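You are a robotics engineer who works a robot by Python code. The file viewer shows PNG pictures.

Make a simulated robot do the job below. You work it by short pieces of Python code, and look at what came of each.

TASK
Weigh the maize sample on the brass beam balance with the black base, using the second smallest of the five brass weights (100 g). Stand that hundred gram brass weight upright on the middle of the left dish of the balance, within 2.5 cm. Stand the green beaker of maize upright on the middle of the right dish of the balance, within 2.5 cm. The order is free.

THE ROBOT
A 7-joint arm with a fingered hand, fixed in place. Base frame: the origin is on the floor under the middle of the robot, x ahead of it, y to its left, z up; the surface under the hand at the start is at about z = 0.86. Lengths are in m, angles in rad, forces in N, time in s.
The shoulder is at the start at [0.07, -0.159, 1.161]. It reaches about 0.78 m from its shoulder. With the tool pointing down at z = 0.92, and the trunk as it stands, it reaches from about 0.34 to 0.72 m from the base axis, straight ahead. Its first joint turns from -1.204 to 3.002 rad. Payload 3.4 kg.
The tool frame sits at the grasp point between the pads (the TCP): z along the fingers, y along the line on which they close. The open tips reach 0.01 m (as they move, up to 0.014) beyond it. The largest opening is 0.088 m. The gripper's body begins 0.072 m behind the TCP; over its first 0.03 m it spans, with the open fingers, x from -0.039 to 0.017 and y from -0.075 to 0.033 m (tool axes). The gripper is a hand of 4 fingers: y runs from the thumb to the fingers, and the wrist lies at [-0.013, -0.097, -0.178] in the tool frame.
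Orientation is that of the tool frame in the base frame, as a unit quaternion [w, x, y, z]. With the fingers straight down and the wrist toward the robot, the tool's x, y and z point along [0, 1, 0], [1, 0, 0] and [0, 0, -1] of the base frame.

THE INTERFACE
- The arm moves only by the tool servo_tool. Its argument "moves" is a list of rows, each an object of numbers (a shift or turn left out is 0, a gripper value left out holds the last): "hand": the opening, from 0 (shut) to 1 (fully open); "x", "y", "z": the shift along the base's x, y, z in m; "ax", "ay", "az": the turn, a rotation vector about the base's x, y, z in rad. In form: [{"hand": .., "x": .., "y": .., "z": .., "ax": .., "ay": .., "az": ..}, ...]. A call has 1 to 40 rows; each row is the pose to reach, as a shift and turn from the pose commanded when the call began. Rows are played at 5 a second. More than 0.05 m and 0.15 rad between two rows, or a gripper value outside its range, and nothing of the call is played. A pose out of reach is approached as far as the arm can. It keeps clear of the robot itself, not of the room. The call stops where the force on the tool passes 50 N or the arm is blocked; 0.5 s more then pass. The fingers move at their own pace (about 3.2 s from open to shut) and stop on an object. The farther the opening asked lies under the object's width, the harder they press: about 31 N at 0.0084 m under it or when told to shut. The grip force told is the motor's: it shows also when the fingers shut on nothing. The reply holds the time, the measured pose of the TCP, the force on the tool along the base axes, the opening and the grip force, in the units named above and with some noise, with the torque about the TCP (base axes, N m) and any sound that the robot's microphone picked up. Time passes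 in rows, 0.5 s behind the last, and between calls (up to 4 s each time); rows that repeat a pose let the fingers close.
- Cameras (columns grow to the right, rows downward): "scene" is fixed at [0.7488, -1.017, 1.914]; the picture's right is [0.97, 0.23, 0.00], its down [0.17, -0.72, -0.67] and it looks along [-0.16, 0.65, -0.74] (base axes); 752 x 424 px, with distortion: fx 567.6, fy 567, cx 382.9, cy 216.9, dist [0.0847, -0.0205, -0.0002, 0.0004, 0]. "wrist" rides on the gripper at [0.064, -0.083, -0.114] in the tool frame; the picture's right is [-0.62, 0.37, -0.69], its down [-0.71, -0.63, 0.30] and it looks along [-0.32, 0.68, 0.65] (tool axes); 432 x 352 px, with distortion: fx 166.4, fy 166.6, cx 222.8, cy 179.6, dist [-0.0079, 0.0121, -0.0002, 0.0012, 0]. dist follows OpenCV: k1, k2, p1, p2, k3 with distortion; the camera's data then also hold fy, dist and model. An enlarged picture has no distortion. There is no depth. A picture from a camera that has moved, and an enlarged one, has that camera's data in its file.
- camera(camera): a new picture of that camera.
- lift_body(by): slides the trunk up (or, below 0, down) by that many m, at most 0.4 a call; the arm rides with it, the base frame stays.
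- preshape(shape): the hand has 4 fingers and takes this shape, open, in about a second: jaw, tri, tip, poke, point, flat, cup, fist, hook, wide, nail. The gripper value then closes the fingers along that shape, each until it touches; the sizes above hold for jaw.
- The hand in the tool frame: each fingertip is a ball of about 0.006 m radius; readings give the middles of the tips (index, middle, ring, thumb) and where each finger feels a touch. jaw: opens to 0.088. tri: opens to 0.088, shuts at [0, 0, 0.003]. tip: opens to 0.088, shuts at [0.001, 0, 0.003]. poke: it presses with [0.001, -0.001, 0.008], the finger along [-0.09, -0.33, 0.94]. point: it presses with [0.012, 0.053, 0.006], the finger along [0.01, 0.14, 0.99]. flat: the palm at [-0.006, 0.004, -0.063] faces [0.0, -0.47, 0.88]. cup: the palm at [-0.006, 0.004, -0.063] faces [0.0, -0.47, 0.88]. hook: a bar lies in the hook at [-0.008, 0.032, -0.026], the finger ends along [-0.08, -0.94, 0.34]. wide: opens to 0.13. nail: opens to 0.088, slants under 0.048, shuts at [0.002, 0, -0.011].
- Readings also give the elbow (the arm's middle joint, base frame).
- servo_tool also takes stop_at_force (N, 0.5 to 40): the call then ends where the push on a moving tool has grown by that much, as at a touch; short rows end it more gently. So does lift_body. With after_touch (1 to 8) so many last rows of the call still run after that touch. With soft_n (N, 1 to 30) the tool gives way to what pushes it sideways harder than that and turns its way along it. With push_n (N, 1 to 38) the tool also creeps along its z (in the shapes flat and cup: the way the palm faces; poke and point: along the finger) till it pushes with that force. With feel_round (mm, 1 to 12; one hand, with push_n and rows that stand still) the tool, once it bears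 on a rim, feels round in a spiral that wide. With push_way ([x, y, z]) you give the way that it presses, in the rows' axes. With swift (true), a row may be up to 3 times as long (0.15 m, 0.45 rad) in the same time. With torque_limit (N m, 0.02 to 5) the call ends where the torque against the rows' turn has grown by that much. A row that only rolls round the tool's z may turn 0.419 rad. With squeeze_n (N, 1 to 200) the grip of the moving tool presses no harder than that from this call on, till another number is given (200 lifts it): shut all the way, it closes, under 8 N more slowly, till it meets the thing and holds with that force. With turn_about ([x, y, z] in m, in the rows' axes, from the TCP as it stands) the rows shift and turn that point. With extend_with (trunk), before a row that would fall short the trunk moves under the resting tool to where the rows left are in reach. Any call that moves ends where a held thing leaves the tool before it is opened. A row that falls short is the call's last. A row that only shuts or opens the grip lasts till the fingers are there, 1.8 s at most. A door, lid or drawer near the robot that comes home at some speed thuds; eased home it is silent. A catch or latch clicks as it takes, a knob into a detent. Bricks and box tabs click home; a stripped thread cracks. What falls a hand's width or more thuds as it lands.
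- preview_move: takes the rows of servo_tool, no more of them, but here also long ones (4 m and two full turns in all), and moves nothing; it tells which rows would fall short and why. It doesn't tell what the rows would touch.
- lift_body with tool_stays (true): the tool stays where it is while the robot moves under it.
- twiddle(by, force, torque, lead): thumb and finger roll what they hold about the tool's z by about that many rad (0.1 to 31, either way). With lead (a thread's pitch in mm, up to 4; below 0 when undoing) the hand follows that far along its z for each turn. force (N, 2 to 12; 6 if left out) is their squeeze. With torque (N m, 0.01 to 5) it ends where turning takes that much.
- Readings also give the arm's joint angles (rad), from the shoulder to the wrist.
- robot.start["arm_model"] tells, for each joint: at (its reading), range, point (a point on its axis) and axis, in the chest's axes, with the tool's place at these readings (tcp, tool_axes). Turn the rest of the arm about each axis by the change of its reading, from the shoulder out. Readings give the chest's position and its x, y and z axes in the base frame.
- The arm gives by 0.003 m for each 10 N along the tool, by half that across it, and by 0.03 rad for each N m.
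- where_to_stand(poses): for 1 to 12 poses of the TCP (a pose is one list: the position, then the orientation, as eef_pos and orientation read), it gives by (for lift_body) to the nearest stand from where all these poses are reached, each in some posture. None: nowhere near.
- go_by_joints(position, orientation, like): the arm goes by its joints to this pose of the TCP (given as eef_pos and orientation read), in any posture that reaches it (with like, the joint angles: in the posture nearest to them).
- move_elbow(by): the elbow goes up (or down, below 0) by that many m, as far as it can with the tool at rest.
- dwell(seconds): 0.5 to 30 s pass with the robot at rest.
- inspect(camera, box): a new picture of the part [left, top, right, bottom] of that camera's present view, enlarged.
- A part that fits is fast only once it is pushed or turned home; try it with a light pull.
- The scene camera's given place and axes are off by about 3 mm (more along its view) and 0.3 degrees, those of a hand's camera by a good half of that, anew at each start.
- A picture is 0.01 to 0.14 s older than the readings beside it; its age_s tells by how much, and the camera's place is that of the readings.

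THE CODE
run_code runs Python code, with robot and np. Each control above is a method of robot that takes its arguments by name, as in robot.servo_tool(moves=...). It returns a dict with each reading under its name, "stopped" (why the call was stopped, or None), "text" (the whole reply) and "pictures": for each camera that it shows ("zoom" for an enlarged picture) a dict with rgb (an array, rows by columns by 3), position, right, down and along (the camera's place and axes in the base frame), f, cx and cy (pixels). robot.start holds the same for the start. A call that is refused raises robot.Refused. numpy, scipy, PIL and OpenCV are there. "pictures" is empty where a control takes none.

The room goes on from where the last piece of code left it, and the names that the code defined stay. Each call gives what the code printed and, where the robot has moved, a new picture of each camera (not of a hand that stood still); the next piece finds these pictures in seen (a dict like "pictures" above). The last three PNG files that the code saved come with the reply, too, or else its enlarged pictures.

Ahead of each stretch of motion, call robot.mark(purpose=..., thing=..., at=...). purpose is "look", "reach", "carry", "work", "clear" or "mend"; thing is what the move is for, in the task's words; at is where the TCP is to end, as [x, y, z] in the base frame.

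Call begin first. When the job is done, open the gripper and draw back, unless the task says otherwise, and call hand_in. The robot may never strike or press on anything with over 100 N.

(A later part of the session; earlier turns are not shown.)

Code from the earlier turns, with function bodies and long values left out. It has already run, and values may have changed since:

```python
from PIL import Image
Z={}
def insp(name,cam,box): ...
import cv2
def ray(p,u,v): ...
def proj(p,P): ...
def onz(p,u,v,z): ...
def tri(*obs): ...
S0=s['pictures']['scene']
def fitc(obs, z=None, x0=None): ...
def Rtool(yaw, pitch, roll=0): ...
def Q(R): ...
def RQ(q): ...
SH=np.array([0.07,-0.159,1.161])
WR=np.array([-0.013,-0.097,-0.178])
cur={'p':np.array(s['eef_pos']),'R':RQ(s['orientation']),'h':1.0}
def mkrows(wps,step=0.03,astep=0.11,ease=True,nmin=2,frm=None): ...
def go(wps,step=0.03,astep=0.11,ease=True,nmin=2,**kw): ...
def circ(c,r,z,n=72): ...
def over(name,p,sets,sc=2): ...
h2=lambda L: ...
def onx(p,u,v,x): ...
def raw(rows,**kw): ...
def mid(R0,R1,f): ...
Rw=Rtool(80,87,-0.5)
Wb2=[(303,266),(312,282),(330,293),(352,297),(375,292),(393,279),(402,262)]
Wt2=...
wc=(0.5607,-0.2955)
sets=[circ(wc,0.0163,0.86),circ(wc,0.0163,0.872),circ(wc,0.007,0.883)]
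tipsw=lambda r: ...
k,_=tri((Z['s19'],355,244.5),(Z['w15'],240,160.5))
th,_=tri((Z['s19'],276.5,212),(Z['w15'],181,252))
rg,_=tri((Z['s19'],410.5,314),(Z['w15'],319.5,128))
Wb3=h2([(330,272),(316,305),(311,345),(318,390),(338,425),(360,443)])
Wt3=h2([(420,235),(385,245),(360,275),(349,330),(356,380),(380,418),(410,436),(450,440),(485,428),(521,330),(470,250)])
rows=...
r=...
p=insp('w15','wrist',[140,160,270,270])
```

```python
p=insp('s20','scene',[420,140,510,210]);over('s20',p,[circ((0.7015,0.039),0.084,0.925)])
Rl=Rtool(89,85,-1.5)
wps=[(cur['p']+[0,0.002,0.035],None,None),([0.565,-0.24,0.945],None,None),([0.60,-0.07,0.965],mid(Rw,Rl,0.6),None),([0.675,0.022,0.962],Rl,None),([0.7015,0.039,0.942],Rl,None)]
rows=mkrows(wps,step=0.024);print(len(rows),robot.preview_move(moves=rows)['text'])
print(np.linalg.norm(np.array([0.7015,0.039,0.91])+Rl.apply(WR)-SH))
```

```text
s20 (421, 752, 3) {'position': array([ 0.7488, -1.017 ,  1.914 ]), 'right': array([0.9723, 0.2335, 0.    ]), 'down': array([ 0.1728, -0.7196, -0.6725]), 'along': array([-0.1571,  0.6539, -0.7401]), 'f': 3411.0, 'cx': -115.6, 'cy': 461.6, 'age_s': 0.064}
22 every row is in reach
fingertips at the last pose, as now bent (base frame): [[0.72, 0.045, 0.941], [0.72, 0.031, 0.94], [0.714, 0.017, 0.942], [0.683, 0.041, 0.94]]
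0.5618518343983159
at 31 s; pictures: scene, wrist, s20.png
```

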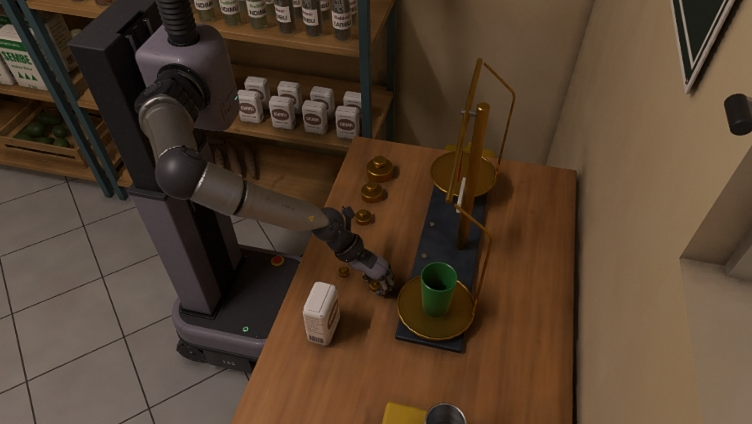

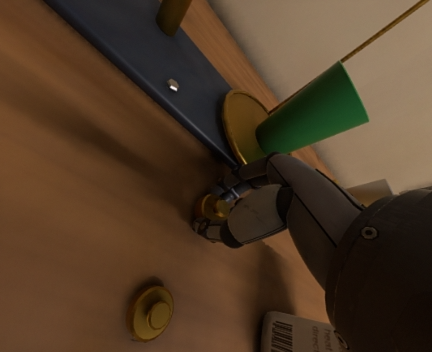

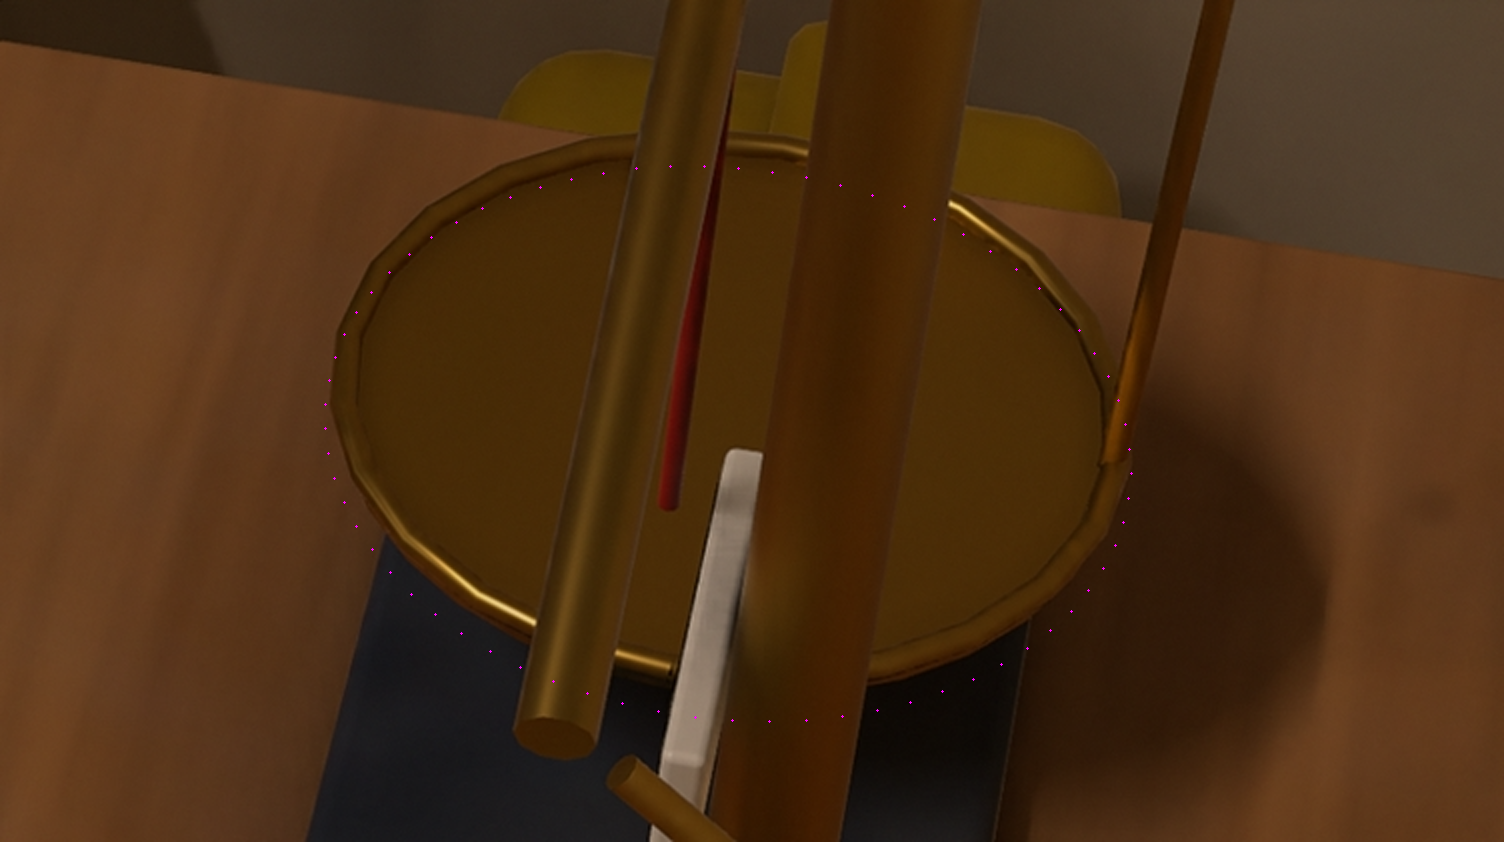

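```python
Ls2=h2([(331,400),(337,330),(372,262),(425,207),(500,164),(590,138),(740,131),(800,140),(960,200),(1040,255),(1100,335),(1130,470),(1103,545),(1040,612),(960,660),(880,684),(660,682),(480,615),(400,555),(350,475)])
for z in (0.925,0.93,0.935): print(z,fitc([(Z['s20'],Ls2)],z))
robot.mark(purpose="carry",thing="hundred gram brass weight",at=[0.7015,0.042,0.915])
wps=[(cur['p']+[0,0.002,0.035],None,None),([0.565,-0.24,0.95],None,None),([0.60,-0.07,0.975],mid(Rw,Rl,0.6),None),([0.675,0.026,0.972],Rl,None),([0.702,0.043,0.953],Rl,None)]
r=go(wps,step=0.024)
print(tipsw(r).round(4))
p=insp('s21','scene',[410,125,510,210])
p=insp('w17','wrist',[60,100,300,330])
```

```text
0.925 (array([0.7005, 0.0487, 0.0851]), np.float64(0.0018))
0.93 (array([0.7007, 0.0433, 0.0847]), np.float64(0.0018))
0.935 (array([0.701 , 0.0379, 0.0843]), np.float64(0.0018))
23 rows
time: 36.1
eef_pos: [0.7014, 0.0445, 0.9533]
orientation: [-0.02, 0.712, 0.701, 0.041]
ft_force: [0.6, 0.5, -1.7]
ft_torque: [0.01, -0.01, 0.01]
gripper_width: 0.0234
finger_force: 8.7
shape: jaw
fingertips: [[0.0056, 0.0168, 0.003], [-0.0088, 0.0189, 0.0025], [-0.0227, 0.0134, 0.0002], [-0.0005, -0.0184, 0.0026]]
touch: [[0.0029, 0.0139, 0.0041], [-0.0083, 0.0149, 0.004], -, [-0.0017, -0.0156, 0.0028]]
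joint angles: [1.709, -0.037, 0.99, 0.681, -1.473, -0.77, 0.888]
elbow: [0.3491, -0.1252, 1.1825]
joints allow a turn about the tool's z of: [0.349, -0.698]
trunk travel left (down, up): [-0.783, 0.057]
chest position: [0.0007, 0.0005, 1.1602]
chest axes: [[1.0, 0.0, -0.0013], [0.0, 1.0, 0.0005], [0.0013, -0.0005, 1.0]]
cmd [0.702 0.043 0.953] rot err [-0.0008 -0.0029  0.0029]
[[0.7184 0.0501 0.9513]
 [0.7202 0.0356 0.9506]
 [0.7145 0.0217 0.9515]
 [0.6831 0.0445 0.9501]]
s21 (421, 752, 3) {'position': array([ 0.7488, -1.017 ,  1.914 ]), 'right': array([0.9723, 0.2335, 0.    ]), 'down': array([ 0.1728, -0.7196, -0.6725]), 'along': array([-0.1571,  0.6539, -0.7401]), 'f': 2809.9, 'cx': -4.2, 'cy': 454.4, 'age_s': 0.081}
w17 (349, 432, 3) {'position': array([0.6172, 0.0997, 1.0706]), 'right': array([ 0.3414, -0.6829,  0.6459]), 'down': array([-0.6292, -0.6766, -0.3827]), 'along': array([ 0.6983, -0.2757, -0.6606]), 'f': 253.2, 'cx': 281.0, 'cy': 121.1, 'age_s': 0.042}
at 36 s; pictures: scene, wrist, s21.png, w17.png
```

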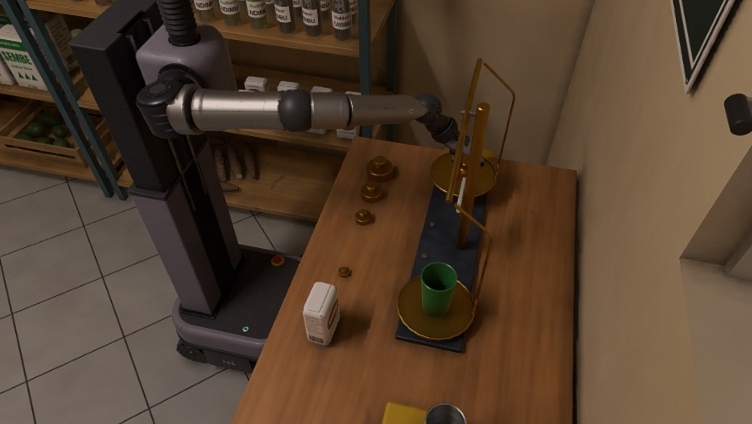

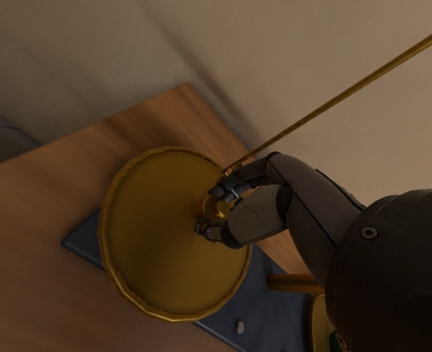

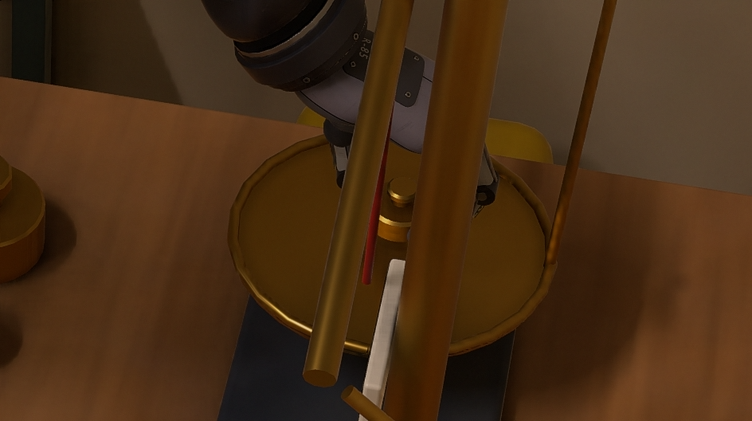

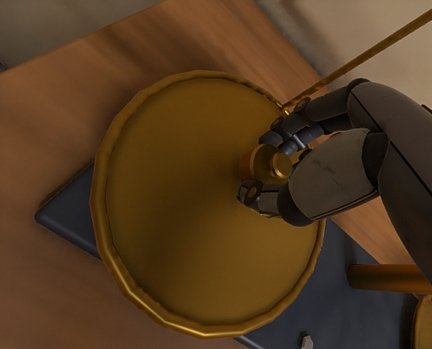

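```python
Lw2=[(90,200),(95,158),(112,120),(138,93),(168,76),(200,69),(235,73),(268,91),(325,235),(314,270),(296,300),(272,322),(240,336),(202,339),(163,326),(128,298),(100,255)]
cl,e=fitc([(Z['s20'],Ls2),(Z['w17'],Lw2)]);print(cl,e)
for z in (0.925,0.93,0.935): print(z,fitc([(Z['w17'],Lw2)],z))
print('knob',tri((Z['s21'],403,187),(Z['w17'],282,165.5)))
Rs2=h2([(472,515),(480,450),(515,392),(640,297),(920,330),(985,378),(1025,445),(1040,590),(1020,645),(985,695),(930,737),(860,763),(780,772),(700,766),(620,736),(555,692),(505,630),(480,575)])
for z in (0.885,0.89,0.895,0.90): print(z,fitc([(Z['s15'],Rs2)],z))
```

```text
[0.7019 0.0445 0.0836 0.9288] 0.0031
0.925 (array([0.7052, 0.043 , 0.0847]), np.float64(0.001))
0.93 (array([0.7022, 0.0449, 0.0818]), np.float64(0.0009))
0.935 (array([0.6991, 0.0469, 0.0789]), np.float64(0.0009))
knob (array([0.7026, 0.0426, 0.9662]), [0.0005, 0.0005])
0.885 (array([ 0.7006, -0.3305,  0.0846]), np.float64(0.0015))
0.89 (array([ 0.7008, -0.3338,  0.0842]), np.float64(0.0015))
0.895 (array([ 0.7011, -0.3371,  0.0838]), np.float64(0.0015))
0.9 (array([ 0.7013, -0.3405,  0.0834]), np.float64(0.0015))
at 36 s; pictures: none, as the robot has not moved
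```

```python
zs=np.cumsum([0.003,0.005,0.005,0.004,0.003]+[0.002]*9+[0.0015,0.001])
rows=[dict(y=0.0005-0.0035*max(0,z-0.022)/0.0185,z=-float(z)) for z in zs]
r=raw(rows,stop_at_force=4)
p=insp('s22','scene',[380,55,540,350])
p=insp('s21','scene',[410,125,510,210])
p=insp('w17','wrist',[60,100,300,330])
```

```text
time: 39.8
eef_pos: [0.7009, 0.0424, 0.9142]
orientation: [-0.02, 0.711, 0.701, 0.042]
ft_force: [-0.4, -0.2, 0.3]
ft_torque: [-0.02, -0.03, -0.02]
gripper_width: 0.0243
finger_force: 6.6
shape: jaw
fingertips: [[0.0056, 0.0168, 0.003], [-0.0092, 0.0175, 0.003], [-0.0227, 0.0134, 0.0002], [0.0014, -0.0201, 0.0015]]
touch: [[0.0026, 0.0129, 0.0035], [-0.0081, 0.0142, 0.0041], -, [-0.0002, -0.0149, 0.0032]]
joint angles: [1.63, -0.058, 0.946, 0.63, -1.482, -0.703, 0.899]
elbow: [0.3473, -0.1184, 1.1606]
joints allow a turn about the tool's z of: [0.349, -0.524]
trunk travel left (down, up): [-0.783, 0.057]
chest position: [0.0006, 0.0004, 1.1603]
chest axes: [[1.0, 0.0, -0.0012], [0.0, 1.0, 0.0005], [0.0012, -0.0005, 1.0]]
cmd [0.702  0.04   0.9125]
s22 (421, 752, 3) {'position': array([ 0.7488, -1.017 ,  1.914 ]), 'right': array([0.9723, 0.2335, 0.    ]), 'down': array([ 0.1728, -0.7196, -0.6725]), 'along': array([-0.1571,  0.6539, -0.7401]), 'f': 813.0, 'cx': 266.3, 'cy': 230.5, 'age_s': 0.115}
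s21 (421, 752, 3) {'position': array([ 0.7488, -1.017 ,  1.914 ]), 'right': array([0.9723, 0.2335, 0.    ]), 'down': array([ 0.1728, -0.7196, -0.6725]), 'along': array([-0.1571,  0.6539, -0.7401]), 'f': 2809.9, 'cx': -4.2, 'cy': 454.4, 'age_s': 0.115}
w17 (349, 432, 3) {'position': array([0.6165, 0.0976, 1.0305]), 'right': array([ 0.3395, -0.6828,  0.6469]), 'down': array([-0.6299, -0.6759, -0.3827]), 'along': array([ 0.6985, -0.2775, -0.6596]), 'f': 253.2, 'cx': 281.0, 'cy': 121.1, 'age_s': 0.043}
at 40 s; pictures: scene, wrist, s22.png, s21.png, w17.png
```

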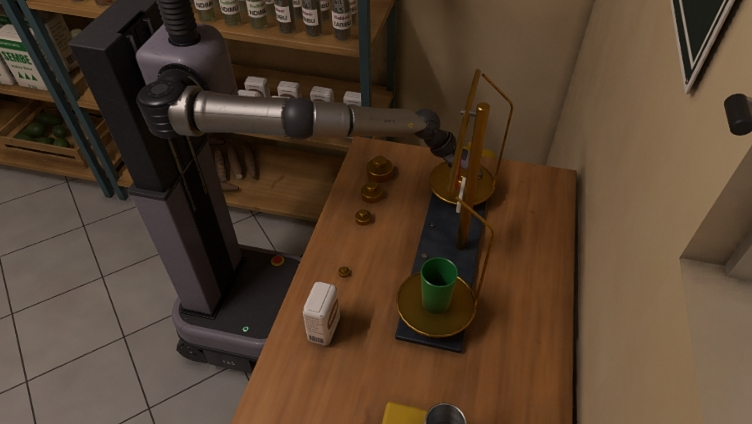

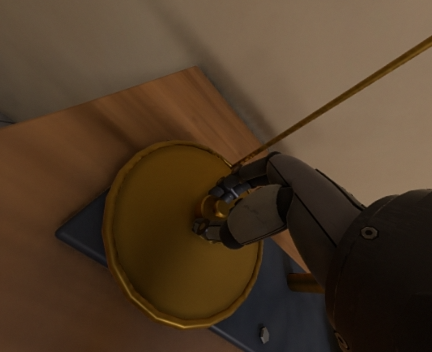

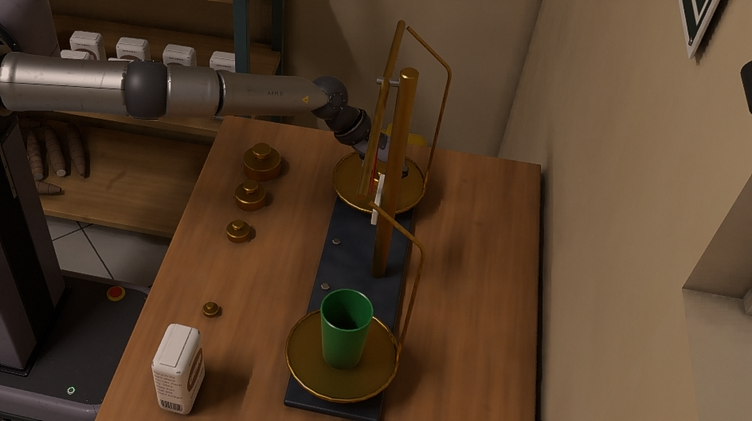

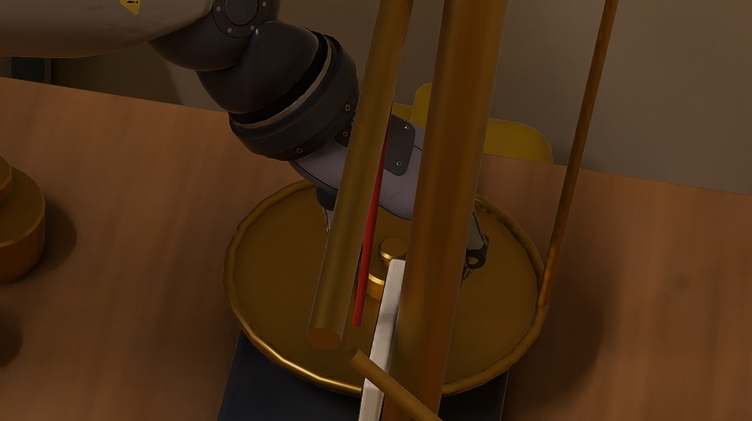

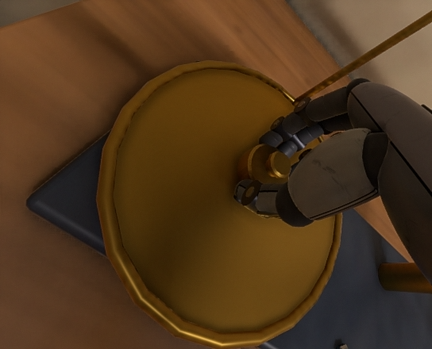

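```python
robot.mark(purpose="clear",thing="hundred gram brass weight",at=[0.56,0.0,1.04])
r=raw([dict(hand=0.62)])
p=insp('s21','scene',[410,125,510,210])
p=insp('w17','wrist',[140,160,270,270])
```

```text
time: 41.1
eef_pos: [0.7009, 0.0422, 0.9144]
orientation: [-0.02, 0.711, 0.701, 0.042]
ft_force: [0.3, -0.5, 0.6]
mean force: [0.32, 0.04, -0.22]
ft_torque: [0.01, 0.02, -0.01]
gripper_width: 0.0545
finger_force: 0.0
shape: jaw
fingertips: [[0.0041, 0.0338, 0.0029], [-0.0088, 0.0333, 0.0035], [-0.0227, 0.034, 0.0005], [0.0003, -0.0336, 0.0024]]
joint angles: [1.63, -0.058, 0.946, 0.63, -1.482, -0.703, 0.899]
elbow: [0.3473, -0.1184, 1.1606]
joints allow a turn about the tool's z of: [0.349, -0.524]
trunk travel left (down, up): [-0.783, 0.057]
chest position: [0.0006, 0.0004, 1.1603]
chest axes: [[1.0, 0.0, -0.0012], [0.0, 1.0, 0.0005], [0.0012, -0.0005, 1.0]]
cmd [0.702  0.04   0.9125]
s21 (421, 752, 3) {'position': array([ 0.7488, -1.017 ,  1.914 ]), 'right': array([0.9723, 0.2335, 0.    ]), 'down': array([ 0.1728, -0.7196, -0.6725]), 'along': array([-0.1571,  0.6539, -0.7401]), 'f': 2809.9, 'cx': -4.2, 'cy': 454.4, 'age_s': 0.082}
w17 (349, 432, 3) {'position': array([0.6164, 0.0975, 1.0307]), 'right': array([ 0.3394, -0.6831,  0.6466]), 'down': array([-0.63  , -0.6756, -0.383 ]), 'along': array([ 0.6985, -0.2774, -0.6597]), 'f': 527.8, 'cx': 272.8, 'cy': 62.2, 'age_s': 0.043}
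at 42 s; pictures: scene, wrist, s21.png, w17.png
```

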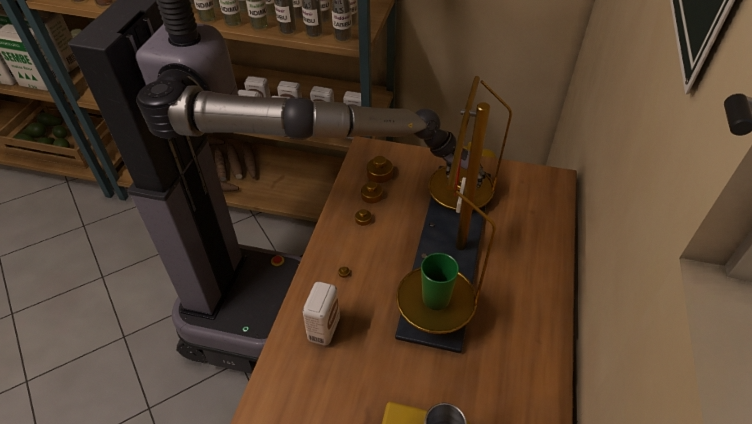

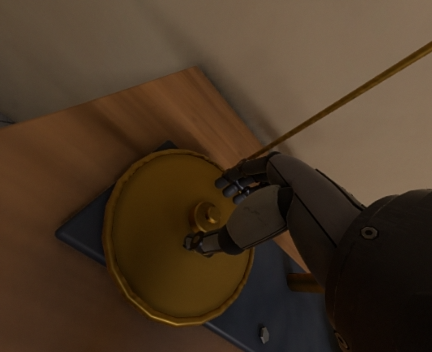

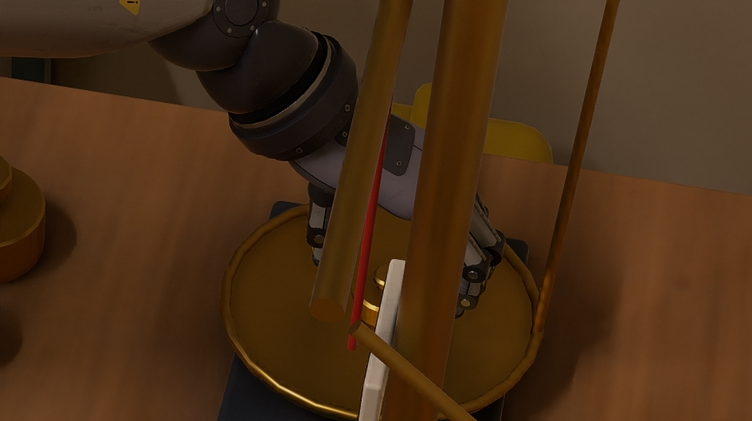

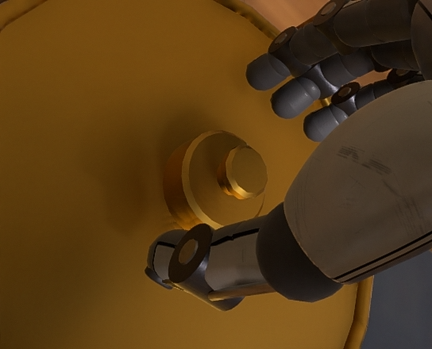

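```python
wps=[([0.70,0.04,0.965],None,0.7),([0.65,0.025,1.01],None,0.9),([0.54,-0.03,1.05],None,1.0)]
print(robot.preview_move(moves=mkrows(wps,step=0.022))['text'])
r=go(wps,step=0.022)
p=insp('s23','scene',[420,145,510,215])
p=insp('s24','scene',[380,245,500,345])
p=insp('w18','wrist',[60,40,260,210])
```

```text
every row is in reach
fingertips at the last pose, as now bent (base frame): [[0.573, -0.024, 1.049], [0.573, -0.038, 1.048], [0.574, -0.052, 1.049], [0.506, -0.028, 1.047]]
14 rows
time: 45.1
eef_pos: [0.5405, -0.0289, 1.0523]
orientation: [-0.02, 0.711, 0.701, 0.042]
ft_force: [0.4, -0.7, 0.5]
ft_torque: [-0.02, 0.02, -0.02]
gripper_width: 0.086
finger_force: 0.0
shape: jaw
fingertips: [[0.0055, 0.0492, 0.0029], [-0.0101, 0.0496, 0.0041], [-0.0243, 0.0505, 0.0001], [0.0002, -0.0498, 0.0007]]
joint angles: [2.309, 0.515, 0.895, 1.862, -1.71, -0.88, 1.435]
elbow: [0.2717, -0.2768, 1.3162]
joints allow a turn about the tool's z of: [2.269, -2.793]
trunk travel left (down, up): [-0.783, 0.057]
chest position: [0.0002, -0.0004, 1.1591]
chest axes: [[1.0, 0.0, -0.0008], [0.0, 1.0, 0.0009], [0.0008, -0.0009, 1.0]]
cmd [ 0.54 -0.03  1.05] rot err [ 0.0006 -0.0044  0.0042]
s23 (421, 752, 3) {'position': array([ 0.7488, -1.017 ,  1.914 ]), 'right': array([0.9723, 0.2335, 0.    ]), 'down': array([ 0.1728, -0.7196, -0.6725]), 'along': array([-0.1571,  0.6539, -0.7401]), 'f': 3411.0, 'cx': -115.6, 'cy': 431.7, 'age_s': 0.083}
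s24 (421, 752, 3) {'position': array([ 0.7488, -1.017 ,  1.914 ]), 'right': array([0.9723, 0.2335, 0.    ]), 'down': array([ 0.1728, -0.7196, -0.6725]), 'along': array([-0.1571,  0.6539, -0.7401]), 'f': 2394.7, 'cx': 136.0, 'cy': -118.2, 'age_s': 0.083}
w18 (349, 432, 3) {'position': array([0.455 , 0.0279, 1.1685]), 'right': array([ 0.3384, -0.6833,  0.647 ]), 'down': array([-0.6293, -0.6755, -0.3842]), 'along': array([ 0.6996, -0.2772, -0.6585]), 'f': 342.7, 'cx': 345.3, 'cy': 286.7, 'age_s': 0.044}
at 45 s; pictures: scene, wrist, s23.png, s24.png, w18.png
```

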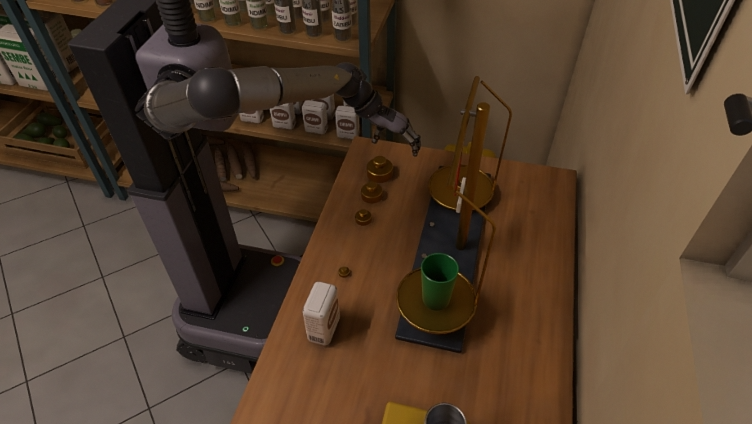

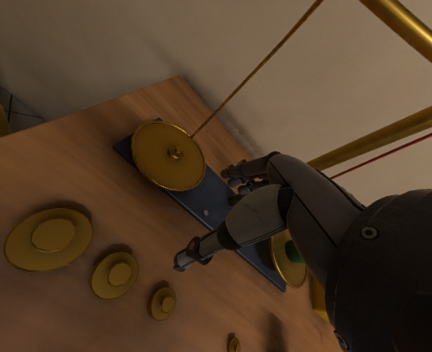

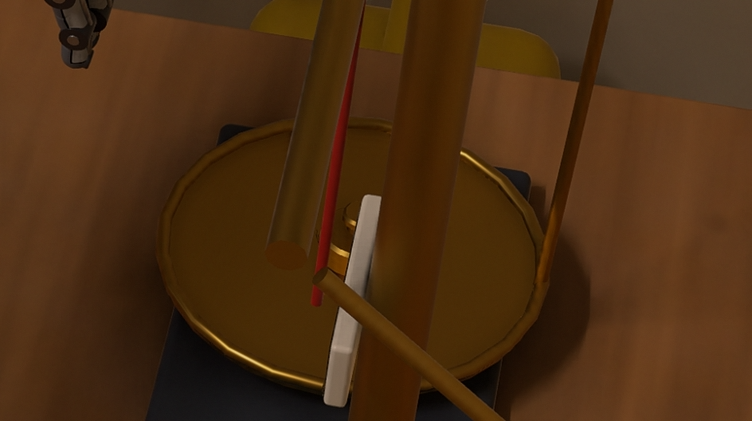

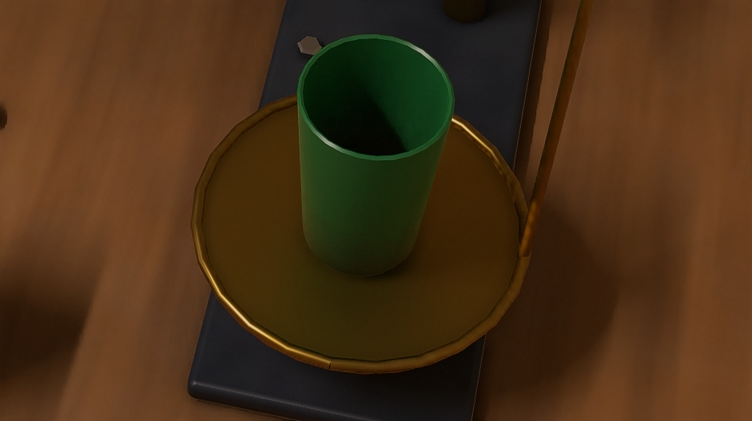

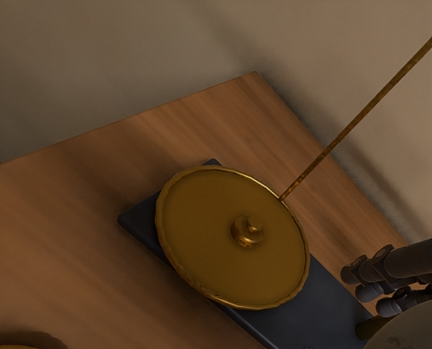

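```python
Ls3=[(157,245),(165,203),(200,160),(240,133),(290,118),(370,118),(470,153),(520,193),(548,290),(530,330),(495,365),(440,389),(320,390),(240,366),(190,325),(165,285)]
Lw3=[(155,215),(160,190),(178,172),(205,165),(240,172),(272,191),(300,225),(310,260),(302,287),(282,304),(255,310),(220,303),(185,282),(163,250)]
cl,e=fitc([(Z['s23'],Ls3),(Z['w18'],Lw3)]);kn=onz(Z['w18'],255,225.5,cl[3]-0.007+0.022)
print('left dish',cl,e,'weight',kn.round(4),'off',np.linalg.norm(kn[:2]-cl[:2]).round(4))
Rs3=[(192,220),(198,180),(220,142),(255,111),(292,96),(470,123),(505,160),(531,260),(515,305),(480,342),(430,366),(375,374),(320,368),(260,340),(215,292),(197,255)]
Bb3=[(305,238),(318,259),(340,272),(362,276),(388,271),(407,256),(416,238)]
Br3=[(297,95),(306,62),(335,41),(372,34),(410,42),(441,66),(454,102),(445,133),(418,153),(380,160),(340,152),(308,127)]
cr,_=fitc([(Z['s24'],Rs3)],0.925);b,_=fitc([(Z['s24'],Bb3)],0.918);t,_=fitc([(Z['s24'],Br3)],0.918+0.110)
print('right dish',cr,'beaker base',b,'rim',t,'off',np.linalg.norm(b[:2]-cr[:2]).round(4))
now=robot.camera(camera='scene')['pictures']['scene']['rgb']
Image.fromarray(cv2.resize(np.hstack([S0['rgb'][50:,280:560],now[50:,280:560]]),None,fx=2,fy=2,interpolation=cv2.INTER_CUBIC)).save('cmp.png')
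```

```text
left dish [0.7011 0.0383 0.0839 0.8872] 0.0024 weight [0.7081 0.0361 0.9022] off 0.0074
right dish [ 0.7007 -0.3387  0.0846] beaker base [ 0.6995 -0.3369  0.0281] rim [ 0.6996 -0.3384  0.0365] off 0.0022
at 45 s; pictures: cmp.png
```

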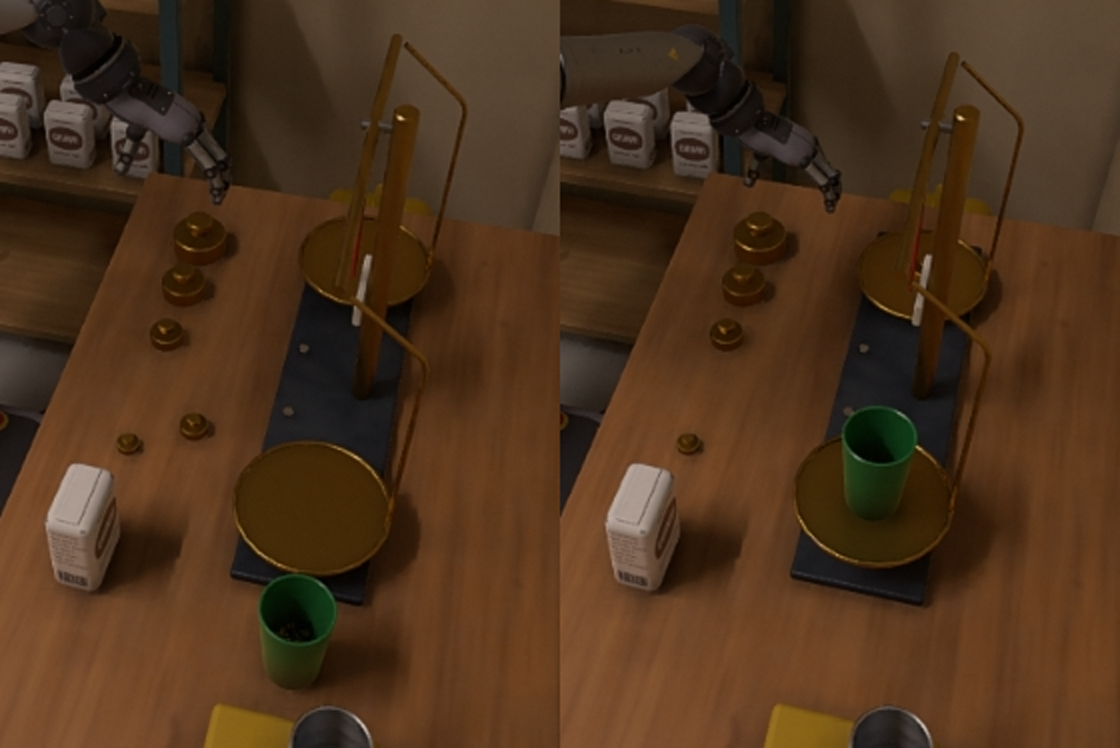

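Request:
hand_in()

```text
Handed in.
```

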